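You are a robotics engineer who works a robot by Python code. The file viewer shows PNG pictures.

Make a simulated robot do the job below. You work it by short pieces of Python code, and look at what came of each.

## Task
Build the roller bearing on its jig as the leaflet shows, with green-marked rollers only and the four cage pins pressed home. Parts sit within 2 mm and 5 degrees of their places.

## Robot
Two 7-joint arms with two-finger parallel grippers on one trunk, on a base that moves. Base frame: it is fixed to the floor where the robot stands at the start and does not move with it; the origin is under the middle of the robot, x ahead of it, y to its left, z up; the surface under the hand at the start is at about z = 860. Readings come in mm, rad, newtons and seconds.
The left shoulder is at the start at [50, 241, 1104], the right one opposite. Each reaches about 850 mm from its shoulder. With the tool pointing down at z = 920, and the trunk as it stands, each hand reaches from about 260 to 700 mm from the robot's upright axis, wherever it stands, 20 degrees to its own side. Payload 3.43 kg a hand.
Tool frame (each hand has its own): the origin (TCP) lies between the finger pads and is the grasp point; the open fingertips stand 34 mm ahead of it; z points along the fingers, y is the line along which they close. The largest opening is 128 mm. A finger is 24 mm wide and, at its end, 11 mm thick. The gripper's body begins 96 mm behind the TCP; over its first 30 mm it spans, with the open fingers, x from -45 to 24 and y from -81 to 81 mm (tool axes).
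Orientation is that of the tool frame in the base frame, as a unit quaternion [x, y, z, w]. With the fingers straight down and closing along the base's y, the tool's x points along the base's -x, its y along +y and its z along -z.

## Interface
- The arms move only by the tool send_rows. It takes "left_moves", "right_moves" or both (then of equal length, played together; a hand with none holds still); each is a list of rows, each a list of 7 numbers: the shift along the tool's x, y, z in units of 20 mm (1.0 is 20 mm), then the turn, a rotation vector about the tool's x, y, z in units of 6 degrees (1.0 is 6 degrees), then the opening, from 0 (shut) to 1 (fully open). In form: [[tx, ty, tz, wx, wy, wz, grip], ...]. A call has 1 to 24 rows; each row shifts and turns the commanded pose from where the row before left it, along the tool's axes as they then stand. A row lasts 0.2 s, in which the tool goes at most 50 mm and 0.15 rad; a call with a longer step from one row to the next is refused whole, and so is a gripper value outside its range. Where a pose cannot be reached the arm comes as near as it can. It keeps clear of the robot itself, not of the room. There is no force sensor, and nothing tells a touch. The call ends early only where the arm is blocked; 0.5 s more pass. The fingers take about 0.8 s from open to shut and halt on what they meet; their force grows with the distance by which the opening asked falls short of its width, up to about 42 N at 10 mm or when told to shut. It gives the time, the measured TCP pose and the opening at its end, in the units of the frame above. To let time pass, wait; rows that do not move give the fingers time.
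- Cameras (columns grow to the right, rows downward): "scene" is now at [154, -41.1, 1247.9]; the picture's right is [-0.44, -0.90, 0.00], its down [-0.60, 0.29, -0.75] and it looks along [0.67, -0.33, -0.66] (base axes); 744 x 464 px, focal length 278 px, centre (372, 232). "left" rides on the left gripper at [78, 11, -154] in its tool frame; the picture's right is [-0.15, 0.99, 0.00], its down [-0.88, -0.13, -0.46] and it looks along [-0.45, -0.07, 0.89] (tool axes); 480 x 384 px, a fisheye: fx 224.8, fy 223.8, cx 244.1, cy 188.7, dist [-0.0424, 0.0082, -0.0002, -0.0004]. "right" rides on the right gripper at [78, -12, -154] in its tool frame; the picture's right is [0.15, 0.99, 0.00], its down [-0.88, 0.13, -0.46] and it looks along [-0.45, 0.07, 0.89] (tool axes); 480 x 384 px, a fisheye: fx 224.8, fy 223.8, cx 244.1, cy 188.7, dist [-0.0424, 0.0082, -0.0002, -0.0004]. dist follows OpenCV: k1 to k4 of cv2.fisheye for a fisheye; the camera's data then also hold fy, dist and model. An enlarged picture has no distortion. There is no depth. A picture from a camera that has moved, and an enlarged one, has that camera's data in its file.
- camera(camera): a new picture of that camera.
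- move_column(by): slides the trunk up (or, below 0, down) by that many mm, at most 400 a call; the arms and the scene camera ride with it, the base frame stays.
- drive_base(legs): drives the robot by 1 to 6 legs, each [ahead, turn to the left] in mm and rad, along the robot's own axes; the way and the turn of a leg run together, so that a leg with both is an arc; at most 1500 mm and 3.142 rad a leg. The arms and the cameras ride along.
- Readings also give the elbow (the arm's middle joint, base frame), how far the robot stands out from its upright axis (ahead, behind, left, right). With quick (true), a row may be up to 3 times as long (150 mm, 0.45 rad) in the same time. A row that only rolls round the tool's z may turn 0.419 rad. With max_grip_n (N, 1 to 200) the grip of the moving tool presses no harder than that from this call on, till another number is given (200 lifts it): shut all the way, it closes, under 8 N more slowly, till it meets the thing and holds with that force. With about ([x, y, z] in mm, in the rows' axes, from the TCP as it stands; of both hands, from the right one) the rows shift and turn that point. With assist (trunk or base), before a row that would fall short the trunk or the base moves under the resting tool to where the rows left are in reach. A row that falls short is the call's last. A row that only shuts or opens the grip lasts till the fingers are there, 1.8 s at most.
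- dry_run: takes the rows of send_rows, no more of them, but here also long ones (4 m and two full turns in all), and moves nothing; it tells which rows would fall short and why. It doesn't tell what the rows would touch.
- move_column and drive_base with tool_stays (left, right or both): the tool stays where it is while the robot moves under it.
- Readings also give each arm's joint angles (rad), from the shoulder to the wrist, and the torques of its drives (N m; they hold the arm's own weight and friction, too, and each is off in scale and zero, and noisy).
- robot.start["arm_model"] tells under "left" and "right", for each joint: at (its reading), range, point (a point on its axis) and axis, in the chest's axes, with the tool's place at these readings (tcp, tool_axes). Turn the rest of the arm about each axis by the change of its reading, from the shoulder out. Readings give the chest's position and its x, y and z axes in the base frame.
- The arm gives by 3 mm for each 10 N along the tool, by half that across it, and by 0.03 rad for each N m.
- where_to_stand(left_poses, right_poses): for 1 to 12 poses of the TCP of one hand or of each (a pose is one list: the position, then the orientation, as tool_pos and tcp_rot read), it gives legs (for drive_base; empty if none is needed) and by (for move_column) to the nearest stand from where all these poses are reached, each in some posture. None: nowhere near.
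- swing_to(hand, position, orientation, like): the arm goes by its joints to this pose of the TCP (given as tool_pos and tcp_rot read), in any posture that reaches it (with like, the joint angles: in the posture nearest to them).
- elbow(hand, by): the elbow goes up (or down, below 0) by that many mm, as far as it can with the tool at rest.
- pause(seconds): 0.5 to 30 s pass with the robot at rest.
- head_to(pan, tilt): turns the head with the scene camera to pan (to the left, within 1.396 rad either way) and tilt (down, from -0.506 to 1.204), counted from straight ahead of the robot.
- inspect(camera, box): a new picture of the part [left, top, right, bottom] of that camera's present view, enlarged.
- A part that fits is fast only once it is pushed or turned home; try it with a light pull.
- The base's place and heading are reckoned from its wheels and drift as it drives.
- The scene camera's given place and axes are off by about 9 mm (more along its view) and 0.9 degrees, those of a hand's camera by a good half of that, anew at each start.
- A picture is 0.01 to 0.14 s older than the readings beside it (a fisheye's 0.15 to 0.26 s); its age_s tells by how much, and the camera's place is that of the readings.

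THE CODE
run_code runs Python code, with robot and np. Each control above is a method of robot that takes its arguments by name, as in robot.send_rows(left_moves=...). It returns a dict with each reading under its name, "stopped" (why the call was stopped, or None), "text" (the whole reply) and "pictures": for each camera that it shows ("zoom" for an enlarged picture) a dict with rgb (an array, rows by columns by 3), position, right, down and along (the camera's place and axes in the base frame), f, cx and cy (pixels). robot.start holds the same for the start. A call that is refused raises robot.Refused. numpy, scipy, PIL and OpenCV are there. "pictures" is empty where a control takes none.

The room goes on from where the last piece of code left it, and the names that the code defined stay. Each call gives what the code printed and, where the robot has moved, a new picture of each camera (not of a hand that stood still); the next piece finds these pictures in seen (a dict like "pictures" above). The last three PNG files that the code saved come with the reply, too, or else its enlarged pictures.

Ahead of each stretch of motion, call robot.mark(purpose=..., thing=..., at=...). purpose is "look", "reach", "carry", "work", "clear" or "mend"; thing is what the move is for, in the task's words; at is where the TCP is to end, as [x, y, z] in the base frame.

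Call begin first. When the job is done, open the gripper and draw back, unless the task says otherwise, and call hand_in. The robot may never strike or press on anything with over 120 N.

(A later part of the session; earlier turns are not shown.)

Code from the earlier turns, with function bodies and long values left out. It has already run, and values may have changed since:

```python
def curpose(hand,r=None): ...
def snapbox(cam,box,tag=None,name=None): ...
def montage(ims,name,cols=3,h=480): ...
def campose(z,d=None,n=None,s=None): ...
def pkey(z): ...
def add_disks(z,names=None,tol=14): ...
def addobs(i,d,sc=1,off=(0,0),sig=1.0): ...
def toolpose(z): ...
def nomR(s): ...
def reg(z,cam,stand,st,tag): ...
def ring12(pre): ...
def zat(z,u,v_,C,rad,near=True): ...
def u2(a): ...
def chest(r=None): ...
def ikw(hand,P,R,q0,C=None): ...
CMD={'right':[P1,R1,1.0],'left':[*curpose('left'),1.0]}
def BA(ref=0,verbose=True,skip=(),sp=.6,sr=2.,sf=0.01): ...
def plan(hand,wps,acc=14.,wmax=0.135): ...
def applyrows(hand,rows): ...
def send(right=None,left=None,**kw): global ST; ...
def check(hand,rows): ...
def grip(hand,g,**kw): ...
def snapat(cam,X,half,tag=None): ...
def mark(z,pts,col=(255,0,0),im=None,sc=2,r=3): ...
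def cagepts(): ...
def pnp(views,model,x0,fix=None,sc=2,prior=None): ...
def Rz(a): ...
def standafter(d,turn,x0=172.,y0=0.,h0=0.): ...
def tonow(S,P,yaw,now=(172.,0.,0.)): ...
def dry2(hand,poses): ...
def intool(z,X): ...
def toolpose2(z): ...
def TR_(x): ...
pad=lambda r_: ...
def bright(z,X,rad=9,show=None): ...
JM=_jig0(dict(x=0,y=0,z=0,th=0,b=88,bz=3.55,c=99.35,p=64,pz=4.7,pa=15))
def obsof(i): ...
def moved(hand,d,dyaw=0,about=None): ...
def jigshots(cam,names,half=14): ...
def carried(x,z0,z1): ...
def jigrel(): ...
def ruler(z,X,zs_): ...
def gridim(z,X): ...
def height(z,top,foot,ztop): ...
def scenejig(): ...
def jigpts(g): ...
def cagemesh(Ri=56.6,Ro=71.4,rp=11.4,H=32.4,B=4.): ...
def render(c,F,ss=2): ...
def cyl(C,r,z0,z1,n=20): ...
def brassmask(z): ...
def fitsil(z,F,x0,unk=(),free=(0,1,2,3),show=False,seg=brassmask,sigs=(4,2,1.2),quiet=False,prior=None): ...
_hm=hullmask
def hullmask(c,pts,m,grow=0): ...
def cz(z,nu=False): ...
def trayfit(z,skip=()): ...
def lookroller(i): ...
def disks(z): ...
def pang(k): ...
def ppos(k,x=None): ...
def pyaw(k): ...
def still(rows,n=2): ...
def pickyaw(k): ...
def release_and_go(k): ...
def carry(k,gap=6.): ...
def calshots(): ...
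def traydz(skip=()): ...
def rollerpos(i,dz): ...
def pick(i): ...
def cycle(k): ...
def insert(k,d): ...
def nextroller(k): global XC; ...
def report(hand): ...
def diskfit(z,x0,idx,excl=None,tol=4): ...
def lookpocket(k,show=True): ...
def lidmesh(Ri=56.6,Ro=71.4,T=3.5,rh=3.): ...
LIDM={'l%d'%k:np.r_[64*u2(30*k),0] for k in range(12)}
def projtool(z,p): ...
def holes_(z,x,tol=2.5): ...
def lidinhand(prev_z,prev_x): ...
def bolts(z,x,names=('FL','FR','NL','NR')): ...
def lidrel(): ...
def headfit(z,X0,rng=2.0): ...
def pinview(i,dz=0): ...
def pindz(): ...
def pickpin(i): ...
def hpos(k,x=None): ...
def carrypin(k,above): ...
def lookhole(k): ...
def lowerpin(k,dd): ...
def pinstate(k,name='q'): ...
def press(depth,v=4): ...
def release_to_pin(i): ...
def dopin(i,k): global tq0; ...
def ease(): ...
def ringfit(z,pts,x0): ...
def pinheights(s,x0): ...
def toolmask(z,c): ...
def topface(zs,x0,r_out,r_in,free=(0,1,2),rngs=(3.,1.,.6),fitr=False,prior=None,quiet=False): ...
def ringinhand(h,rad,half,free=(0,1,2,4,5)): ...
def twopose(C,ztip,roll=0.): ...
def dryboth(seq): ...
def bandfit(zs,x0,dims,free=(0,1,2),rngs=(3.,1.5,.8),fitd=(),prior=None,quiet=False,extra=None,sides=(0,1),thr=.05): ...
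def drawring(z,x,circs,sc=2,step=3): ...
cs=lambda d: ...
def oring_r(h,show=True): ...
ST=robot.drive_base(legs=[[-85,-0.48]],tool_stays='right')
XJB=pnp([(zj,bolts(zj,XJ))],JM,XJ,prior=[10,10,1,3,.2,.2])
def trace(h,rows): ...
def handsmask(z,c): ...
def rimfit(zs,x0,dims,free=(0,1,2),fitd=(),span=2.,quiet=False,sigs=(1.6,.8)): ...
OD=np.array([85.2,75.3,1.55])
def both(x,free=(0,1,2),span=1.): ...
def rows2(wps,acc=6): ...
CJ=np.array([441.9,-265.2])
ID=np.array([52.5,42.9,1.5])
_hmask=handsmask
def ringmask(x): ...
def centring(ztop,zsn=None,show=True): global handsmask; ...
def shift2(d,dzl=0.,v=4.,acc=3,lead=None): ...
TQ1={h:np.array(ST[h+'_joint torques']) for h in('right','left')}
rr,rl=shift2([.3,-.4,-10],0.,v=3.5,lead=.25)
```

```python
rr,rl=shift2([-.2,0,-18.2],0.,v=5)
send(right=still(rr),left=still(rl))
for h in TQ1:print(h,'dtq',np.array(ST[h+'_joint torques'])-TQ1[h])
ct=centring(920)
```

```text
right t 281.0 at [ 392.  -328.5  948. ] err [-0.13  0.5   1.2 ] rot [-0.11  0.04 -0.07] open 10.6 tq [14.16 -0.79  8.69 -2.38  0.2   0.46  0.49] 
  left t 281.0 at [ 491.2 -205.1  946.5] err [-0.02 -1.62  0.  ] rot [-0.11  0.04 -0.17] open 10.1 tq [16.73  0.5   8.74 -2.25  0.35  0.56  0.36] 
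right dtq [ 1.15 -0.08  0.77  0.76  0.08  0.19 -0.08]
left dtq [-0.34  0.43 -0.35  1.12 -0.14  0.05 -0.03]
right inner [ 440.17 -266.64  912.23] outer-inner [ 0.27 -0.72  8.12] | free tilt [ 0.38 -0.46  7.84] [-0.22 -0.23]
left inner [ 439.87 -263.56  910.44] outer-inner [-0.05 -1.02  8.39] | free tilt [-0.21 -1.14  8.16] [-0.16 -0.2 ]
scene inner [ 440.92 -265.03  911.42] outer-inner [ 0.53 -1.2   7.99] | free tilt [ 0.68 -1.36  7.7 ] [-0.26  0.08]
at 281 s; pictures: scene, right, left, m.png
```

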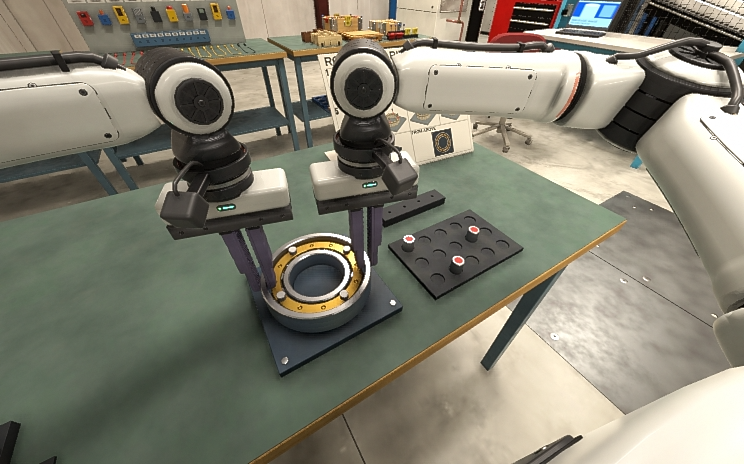

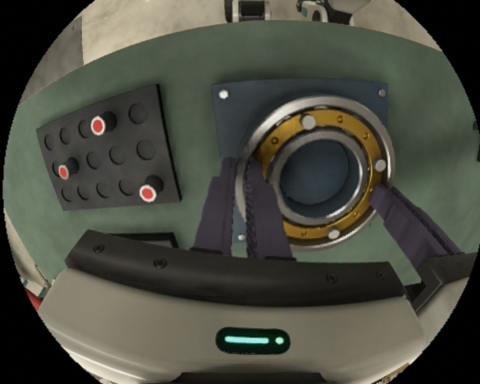

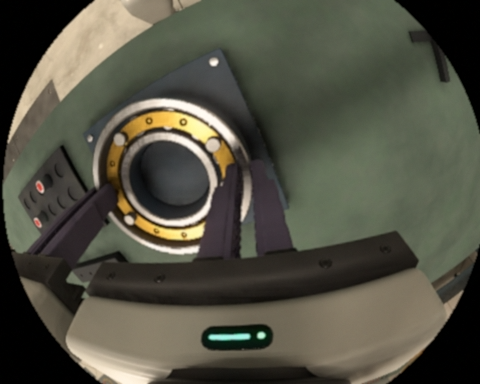

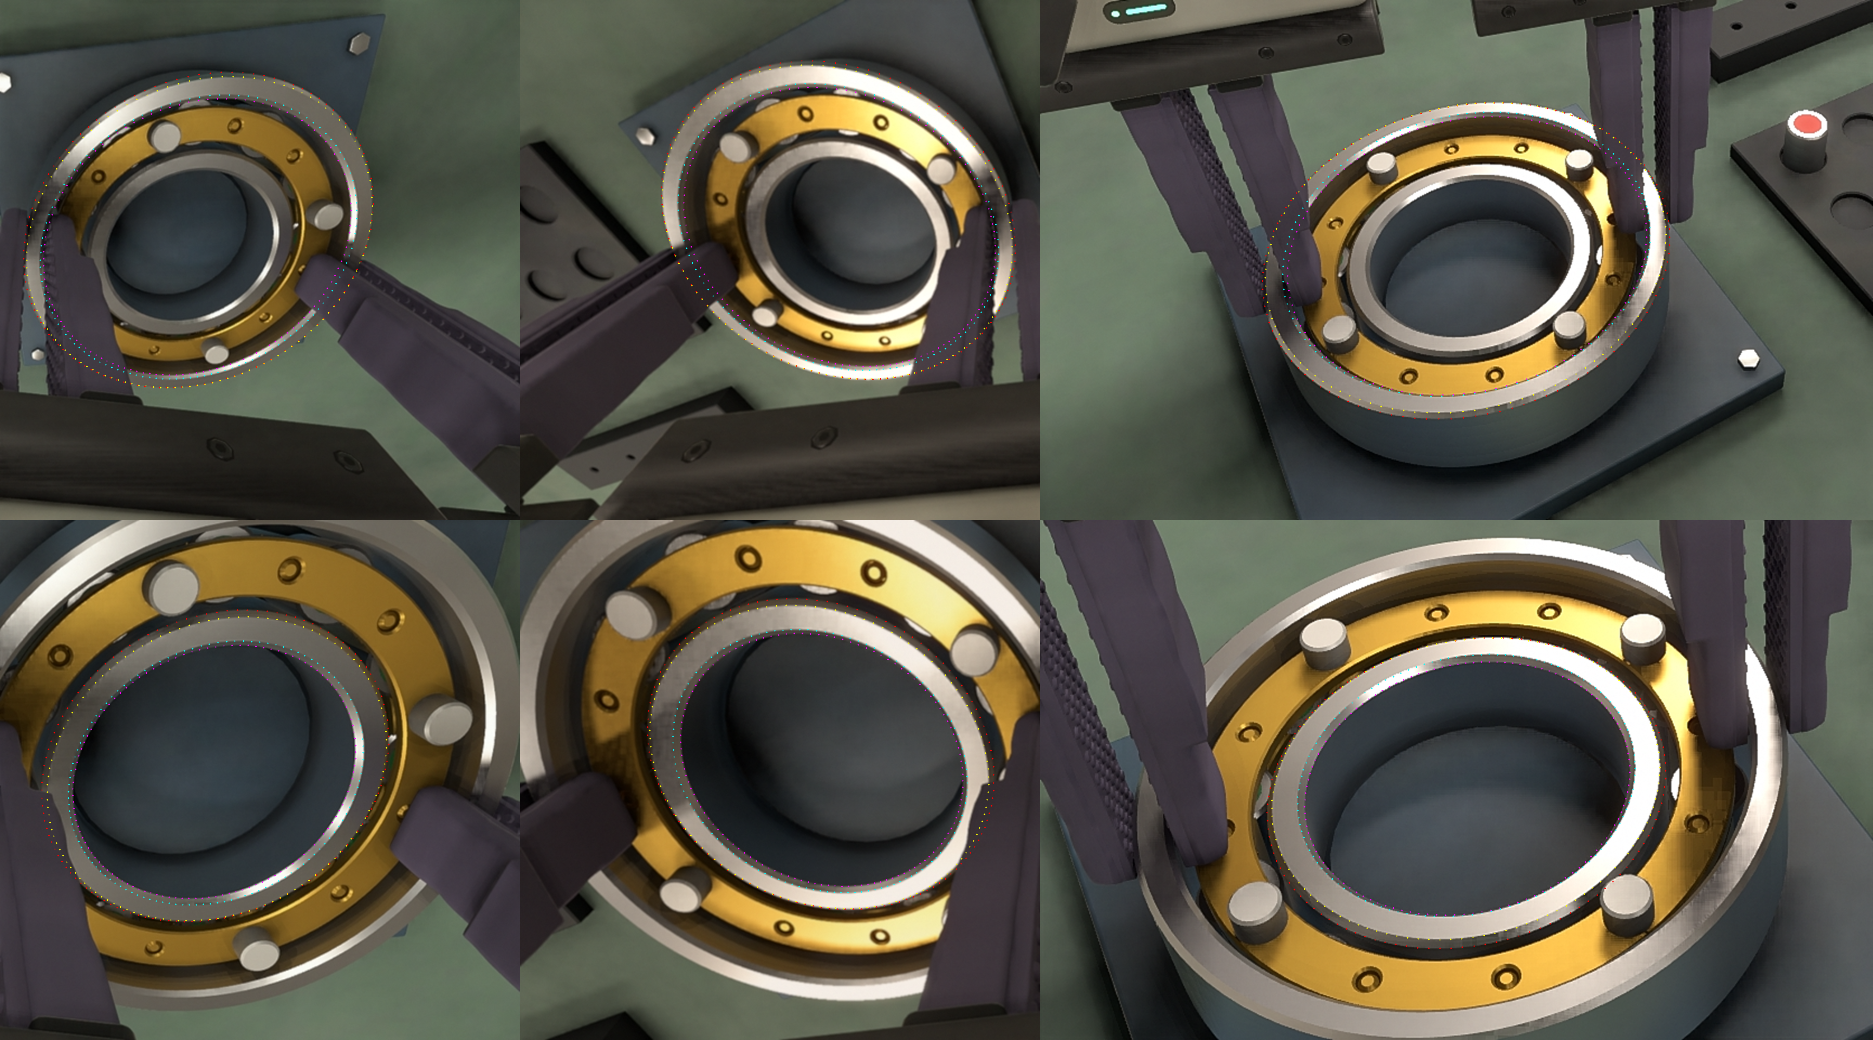

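```python
rr,rl=shift2([-.1,.9,0],0.,v=3)
send(right=rr,left=rl)
robot.mark(purpose='clear',thing='outer ring',at=curpose('right')[0].tolist())
g1=[0,0,0,0,0,0,10.0/128];g2=[0,0,0,0,0,0,20/128]
send(right=[g1,g1,g2],left=[g1,g1,g2])
ct=centring(912.5)
```

```text
right t 281.5 at [ 391.  -327.2  947.6] err [-1.03  0.9   0.8 ] rot [-0.11  0.04 -0.17] open 10.6 tq [13.92 -0.83  8.57 -2.    0.33  0.6   0.5 ] 
  left t 281.5 at [ 491.3 -203.   947.2] err [ 0.18 -0.42  0.7 ] rot [-0.04 -0.11 -0.17] open 10.1 tq [17.12  0.3   9.   -2.52  0.32  0.71  0.34] 
  right t 283.4 at [ 392.6 -327.2  947.9] err [0.57 0.9  1.1 ] rot [-0.11  0.04 -0.17] open 20.4 tq [10.77 -0.42  5.96 -1.64  0.04 -0.08  0.04] 
  left t 283.4 at [ 491.3 -203.1  946.9] err [ 0.18 -0.52  0.4 ] rot [-0.   -0.   -0.17] open 20.3 tq [13.67  0.58  5.81 -1.79 -0.02  0.14 -0.06] 
right inner [ 440.69 -265.09  911.9 ] outer-inner [ 1.    0.56 -0.38] | free tilt [ 1.03  0.61 -0.51] [-0.02 -0.15]
left inner [ 442.   -264.29  910.25] outer-inner [ 0.7   0.29 -0.41] | free tilt [ 0.64  0.3  -0.3 ] [ 0.07 -0.22]
scene inner [ 441.29 -264.87  911.36] outer-inner [ 1.35 -0.08 -1.01] | free tilt [ 1.34 -0.07 -1.  ] [-0.02  0.02]
at 283 s; pictures: scene, right, left, m.png
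```

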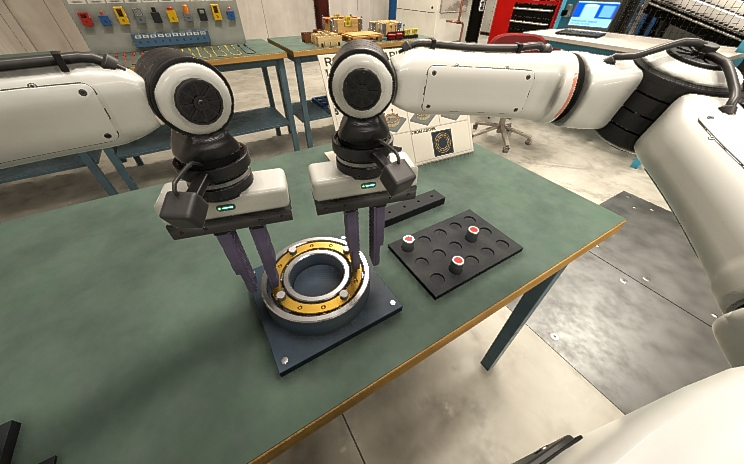

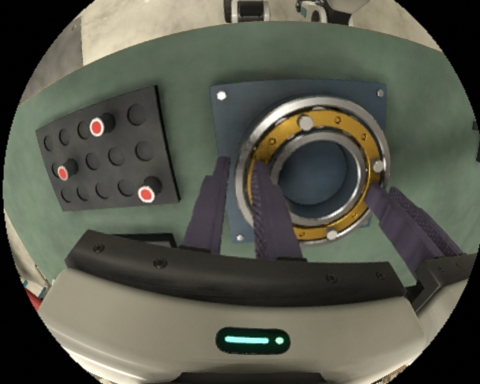

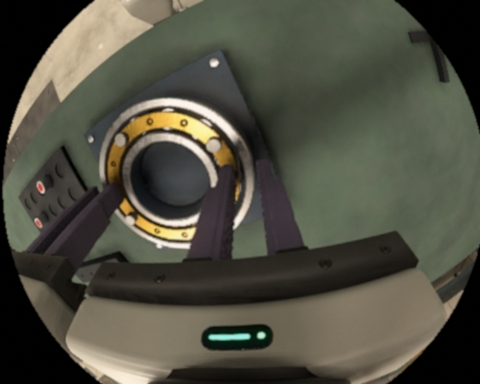

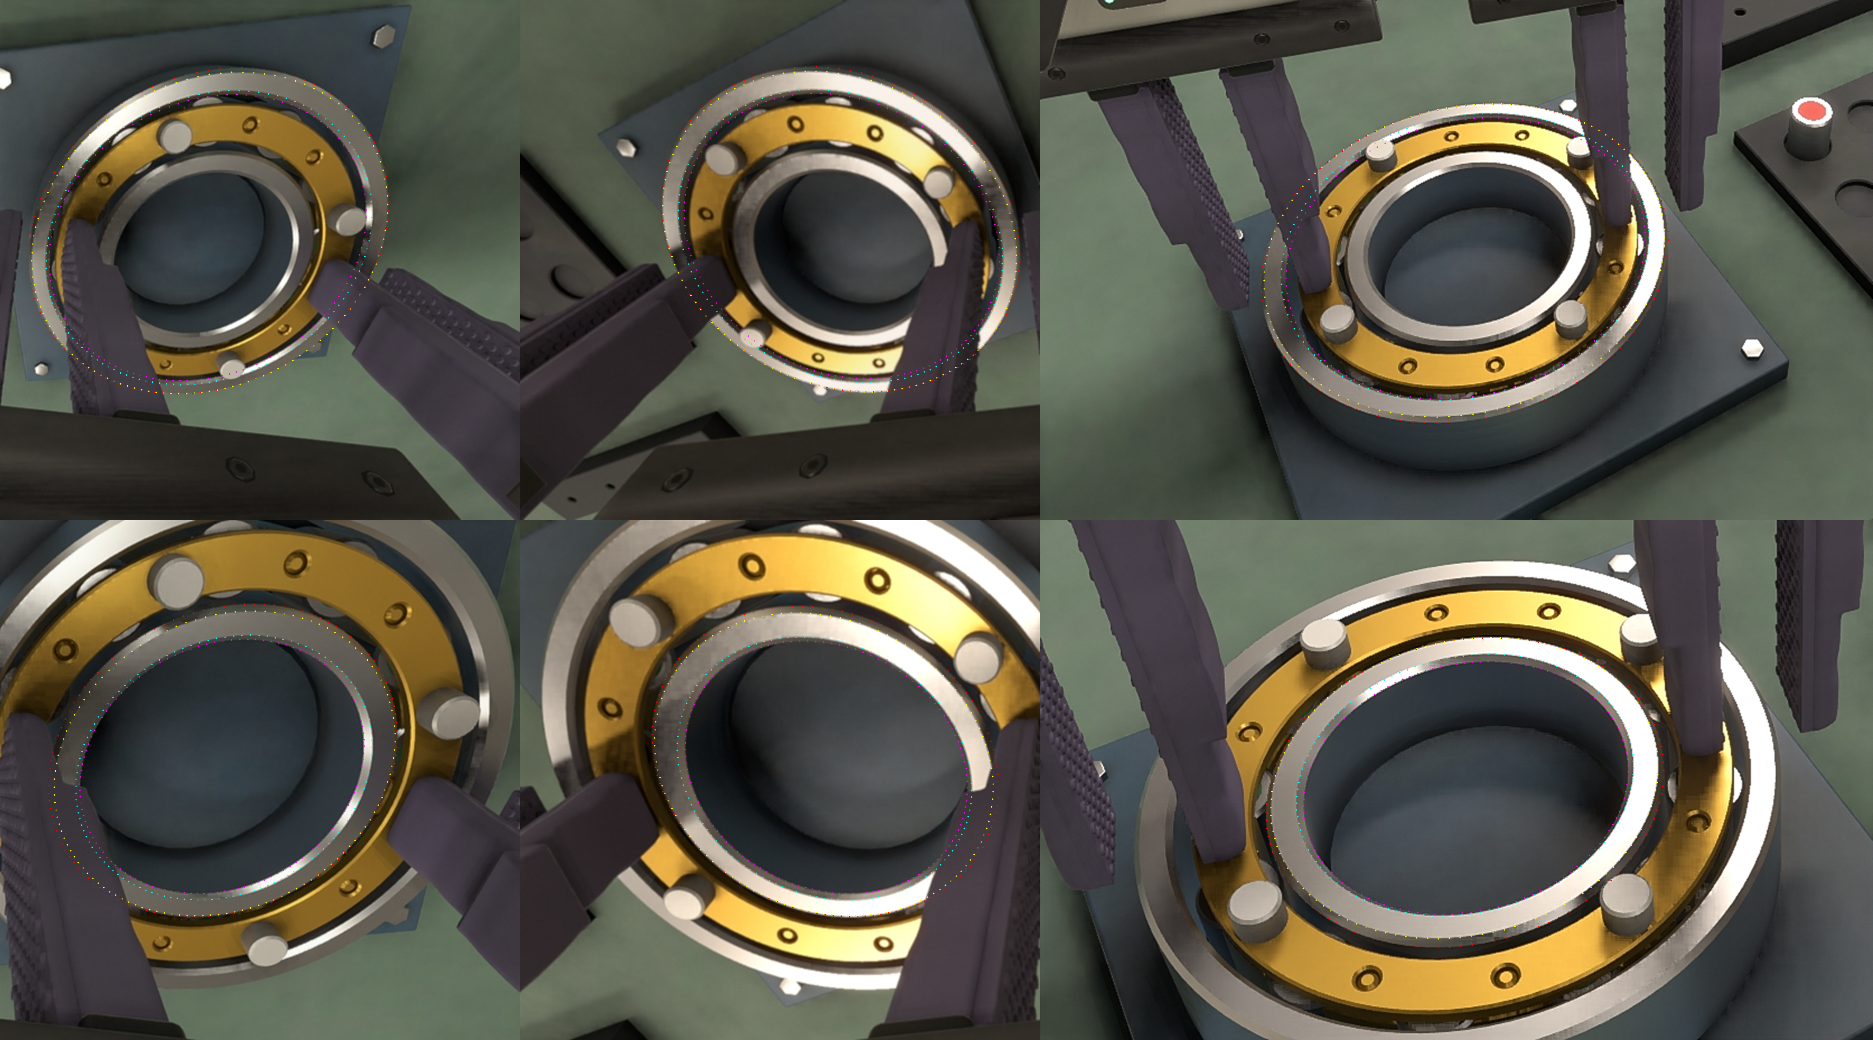

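```python
print(JM,LIDM.keys() if isinstance(LIDM,dict) else LIDM)
for cam,names in(('right',('NR','NL','FR')),('left',('NL','NR')),('scene',('NL','NR','FR'))):
    d={};views=[]
    for k in names:
        z=snapat(cam,XJB[:3]+TR_(XJB)@JM[k],45,'bolt');b=bolts(z,XJB,(k,))
        if b:views.append((z,b))
    x=pnp(views,JM,XJB,prior=[10,10,1,3,.2,.2]);print(cam,len(views),'inner-jig',ct[cam][3][:3]-x[:3],'outer-jig',ct[cam][1][:3]-x[:3])
```

```text
{'FL': array([88.  , 88.  ,  3.55]), 'cFL': array([99.35, 99.35,  0.  ]), 'FR': array([ 88.  , -88.  ,   3.55]), 'cFR': array([ 99.35, -99.35,   0.  ]), 'NL': array([-88.  ,  88.  ,   3.55]), 'cNL': array([-99.35,  99.35,   0.  ]), 'NR': array([-88.  , -88.  ,   3.55]), 'cNR': array([-99.35, -99.35,   0.  ]), 'pf': array([61.82, 16.56,  4.7 ]), 'pl': array([-16.56,  61.82,   4.7 ]), 'pn': array([-61.82, -16.56,   4.7 ]), 'pr': array([ 16.56, -61.82,   4.7 ])} dict_keys(['l0', 'l1', 'l2', 'l3', 'l4', 'l5', 'l6', 'l7', 'l8', 'l9', 'l10', 'l11'])
pnp [ 440.88 -265.34  871.99  -23.56   -0.01    0.02] rms 0.16 sd [0.1  0.09 0.16 0.04 0.08 0.11]
right 3 inner-jig [-0.19  0.25 39.91] outer-jig [ 0.81  0.81 39.53]
pnp [ 442.38 -264.14  870.51  -23.48    0.05   -0.04] rms 0.42 sd [0.16 0.16 0.43 0.07 0.12 0.13]
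left 2 inner-jig [-0.38 -0.15 39.74] outer-jig [ 0.32  0.14 39.33]
pnp [ 441.7  -265.25  871.22  -23.52   -0.02    0.06] rms 0.24 sd [0.17 0.16 0.32 0.04 0.09 0.09]
scene 3 inner-jig [-0.4   0.38 40.14] outer-jig [ 0.95  0.31 39.13]
at 283 s; pictures: 989_zoom.png, 991_zoom.png, 993_zoom.png
```

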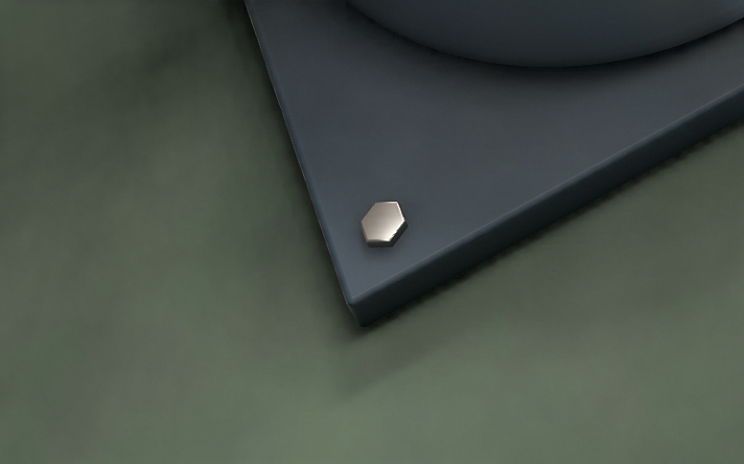

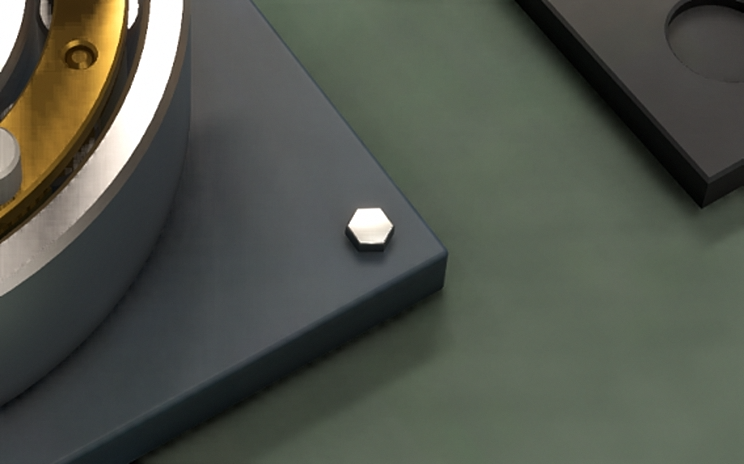

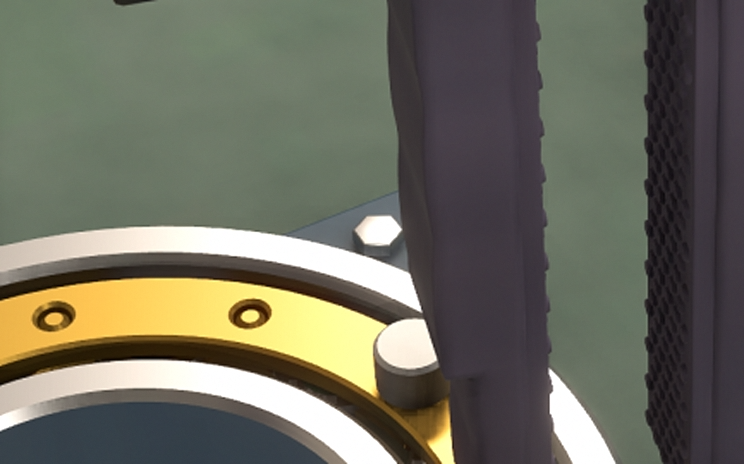

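```python
VERB=False
Pr,Rr,g=CMD['right'];Pl,Rl,_=CMD['left']
Er=np.array([350,-430,1030.]);El=np.array([510,-60,1030.])
rr=plan('right',[(Pr+[0,0,55],Rr,g,22,30),(Er,Rr,1.,34,0)],acc=10);rl=plan('left',[(Pl+[0,0,55],Rl,g,22,30),(El,Rl,1.,36,0)],acc=10)
n=max(len(rr),len(rl));rr=still(rr,n-len(rr));rl=still(rl,n-len(rl))
for (a,_),(b,_),r1,r2 in zip(trace('right',rr),trace('left',rl),rr,rl):print(a.round(),b.round(),'%.0f %.0f %.0f'%(np.linalg.norm(a-b),r1[6]*128,r2[6]*128))
t=robot.dry_run(left_moves=rl,right_moves=rr)['text'];print(t)
if 'every row' in t:
    robot.mark(purpose='clear',thing='finished roller bearing',at=Er.tolist())
    send(right=rr,left=rl)
```

```text
[ 392. -328.  952.] [ 491. -203.  952.] 160 20 20
[ 392. -328.  965.] [ 491. -203.  968.] 160 20 20
[ 392. -329.  985.] [ 492. -199.  991.] 164 21 23
[ 386. -343. 1004.] [ 495. -174. 1007.] 201 35 42
[ 375. -369. 1013.] [ 500. -139. 1014.] 261 63 68
[ 365. -395. 1020.] [ 504. -106. 1021.] 321 91 93
[ 357. -414. 1026.] [ 507.  -81. 1026.] 365 111 112
[ 352. -426. 1029.] [ 509.  -66. 1029.] 393 123 124
[ 350. -430. 1030.] [ 510.  -60. 1030.] 403 128 128
every row is in reach
  right t 285.7 at [ 349.  -428.8 1029.3] err [-1.   1.2 -0.7] rot [ 0.33 -0.11  0.19] open 128.0 
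  left t 285.7 at [ 508.1  -60.4 1030.8] err [-1.9 -0.4  0.8] rot [-0.07  0.15 -0.17] open 127.7
at 286 s; pictures: scene, right, left
```

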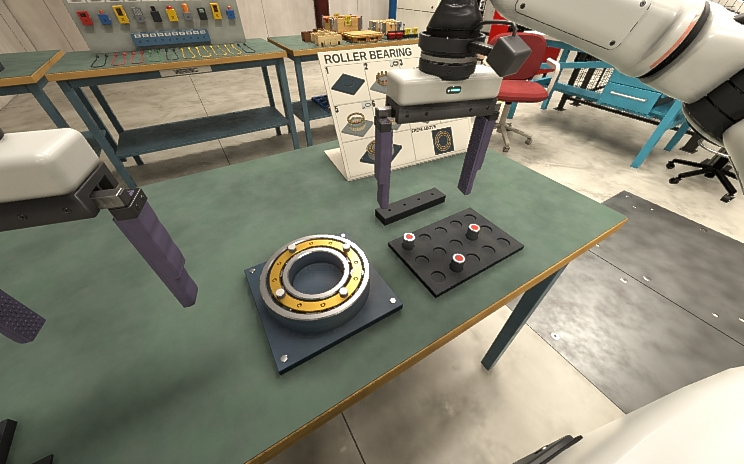

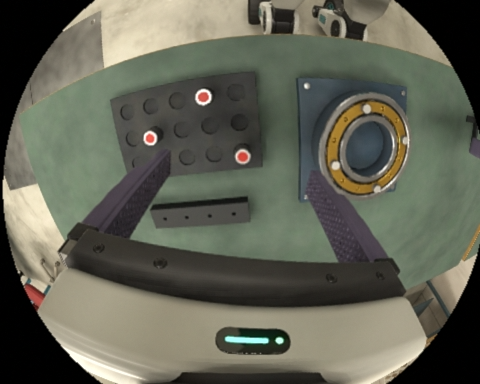

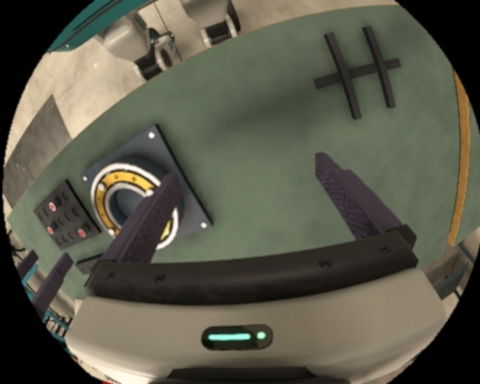

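```python
zs=snapat('scene',np.r_[CJ,895],140,'final');zr=snapat('right',np.r_[CJ,905],125,'finalr')
xj=pnp([(zs,bolts(zs,XJB))],JM,XJB,prior=[10,10,1,3,.2,.2])
z2=snapat('scene',np.r_[CJ,911],92,'final2')
a,_=rimfit(z2,np.r_[CJ,911,0,0,0],OD,free=(0,1,2,4,5),span=1);b,_=rimfit(z2,np.r_[CJ,911,0,0,0],ID,free=(0,1,2,4,5),span=1)
print('outer-jig',a[:3]-xj[:3],a[4:],'inner-jig',b[:3]-xj[:3],b[4:])
xl=pinheights(z2,np.r_[xj[:2],910.3,xj[3]+15.2,0,0]);print('lid-jig',xl-xj)
montage([zs['rgb'],zr['rgb']],'final',2,720)
```

```text
pnp [ 441.62 -265.3   871.14  -23.46    0.02    0.07] rms 0.24 sd [0.35 0.26 0.51 0.1  0.11 0.11]
rim ['scene'] [ 442.68 -264.91  910.3     0.     -0.      0.08] [85.2  75.3   1.55] score 0.614
rim ['scene'] [ 441.39 -264.91  911.14    0.     -0.04   -0.07] [52.5 42.9  1.5] score 0.723
outer-jig [ 1.06  0.39 39.16] [-0.    0.08] inner-jig [-0.23  0.4  39.99] [-0.04 -0.07]
pnp [ 441.88 -265.58  909.96   -8.09   -0.02    0.03] rms 0.08 sd [0.36 0.28 0.53 0.09 0.13 0.13]
8 holes; head top over lid, side error: {'l9': (np.float64(9.14), 0.15), 'l0': (np.float64(9.07), 0.1), 'l3': (np.float64(8.98), 0.04), 'l6': (np.float64(9.12), 0.09)}
lid-jig [ 0.27 -0.28 38.82 15.37 -0.04 -0.04]
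at 286 s; pictures: final.png
```

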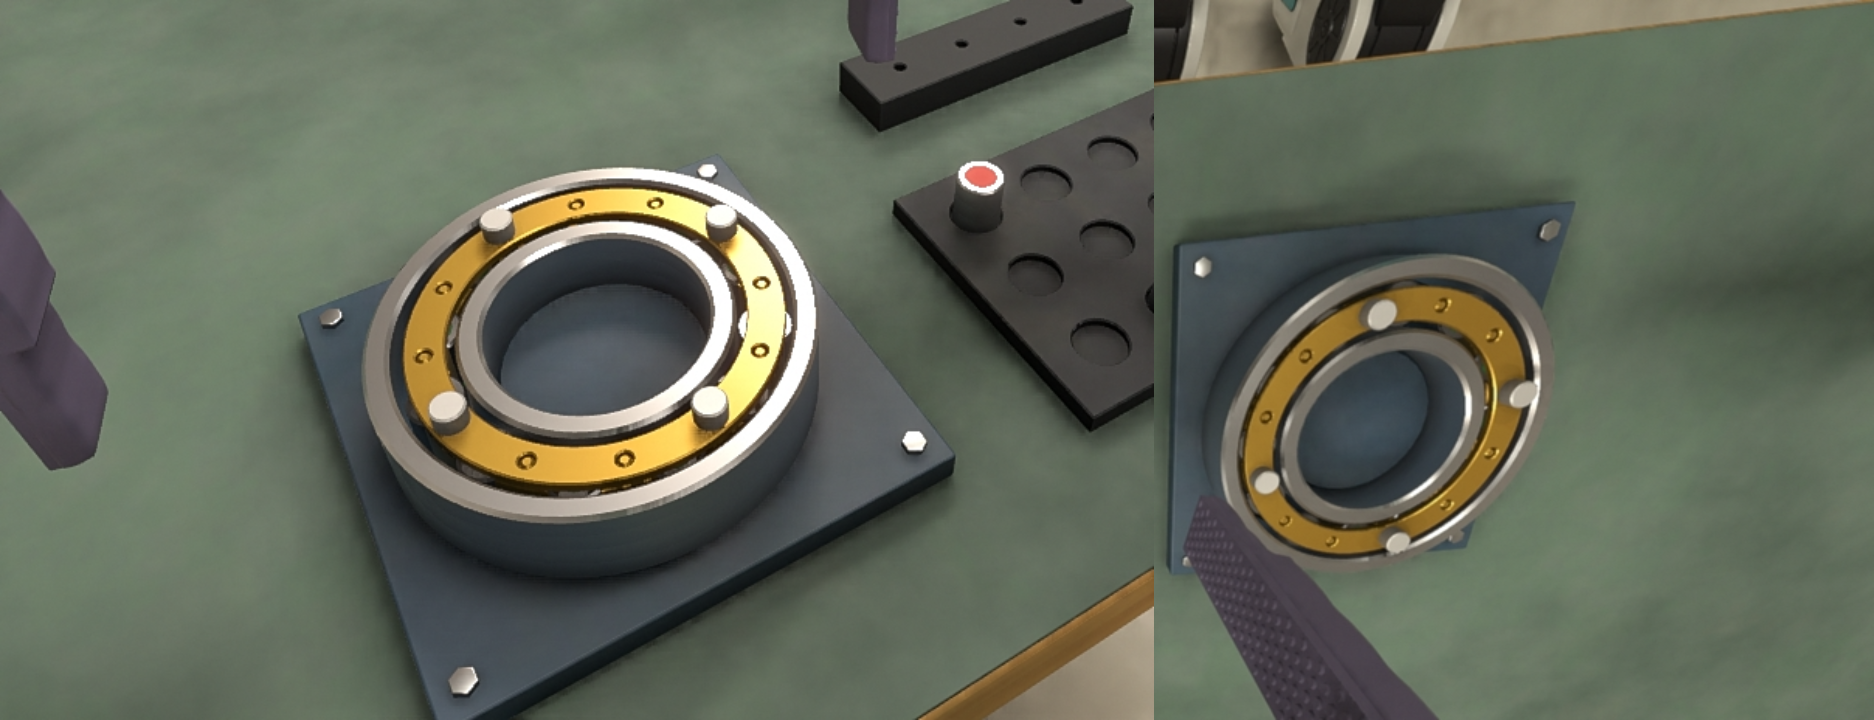

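Request:
hand_in()

```text
Handed in.
```

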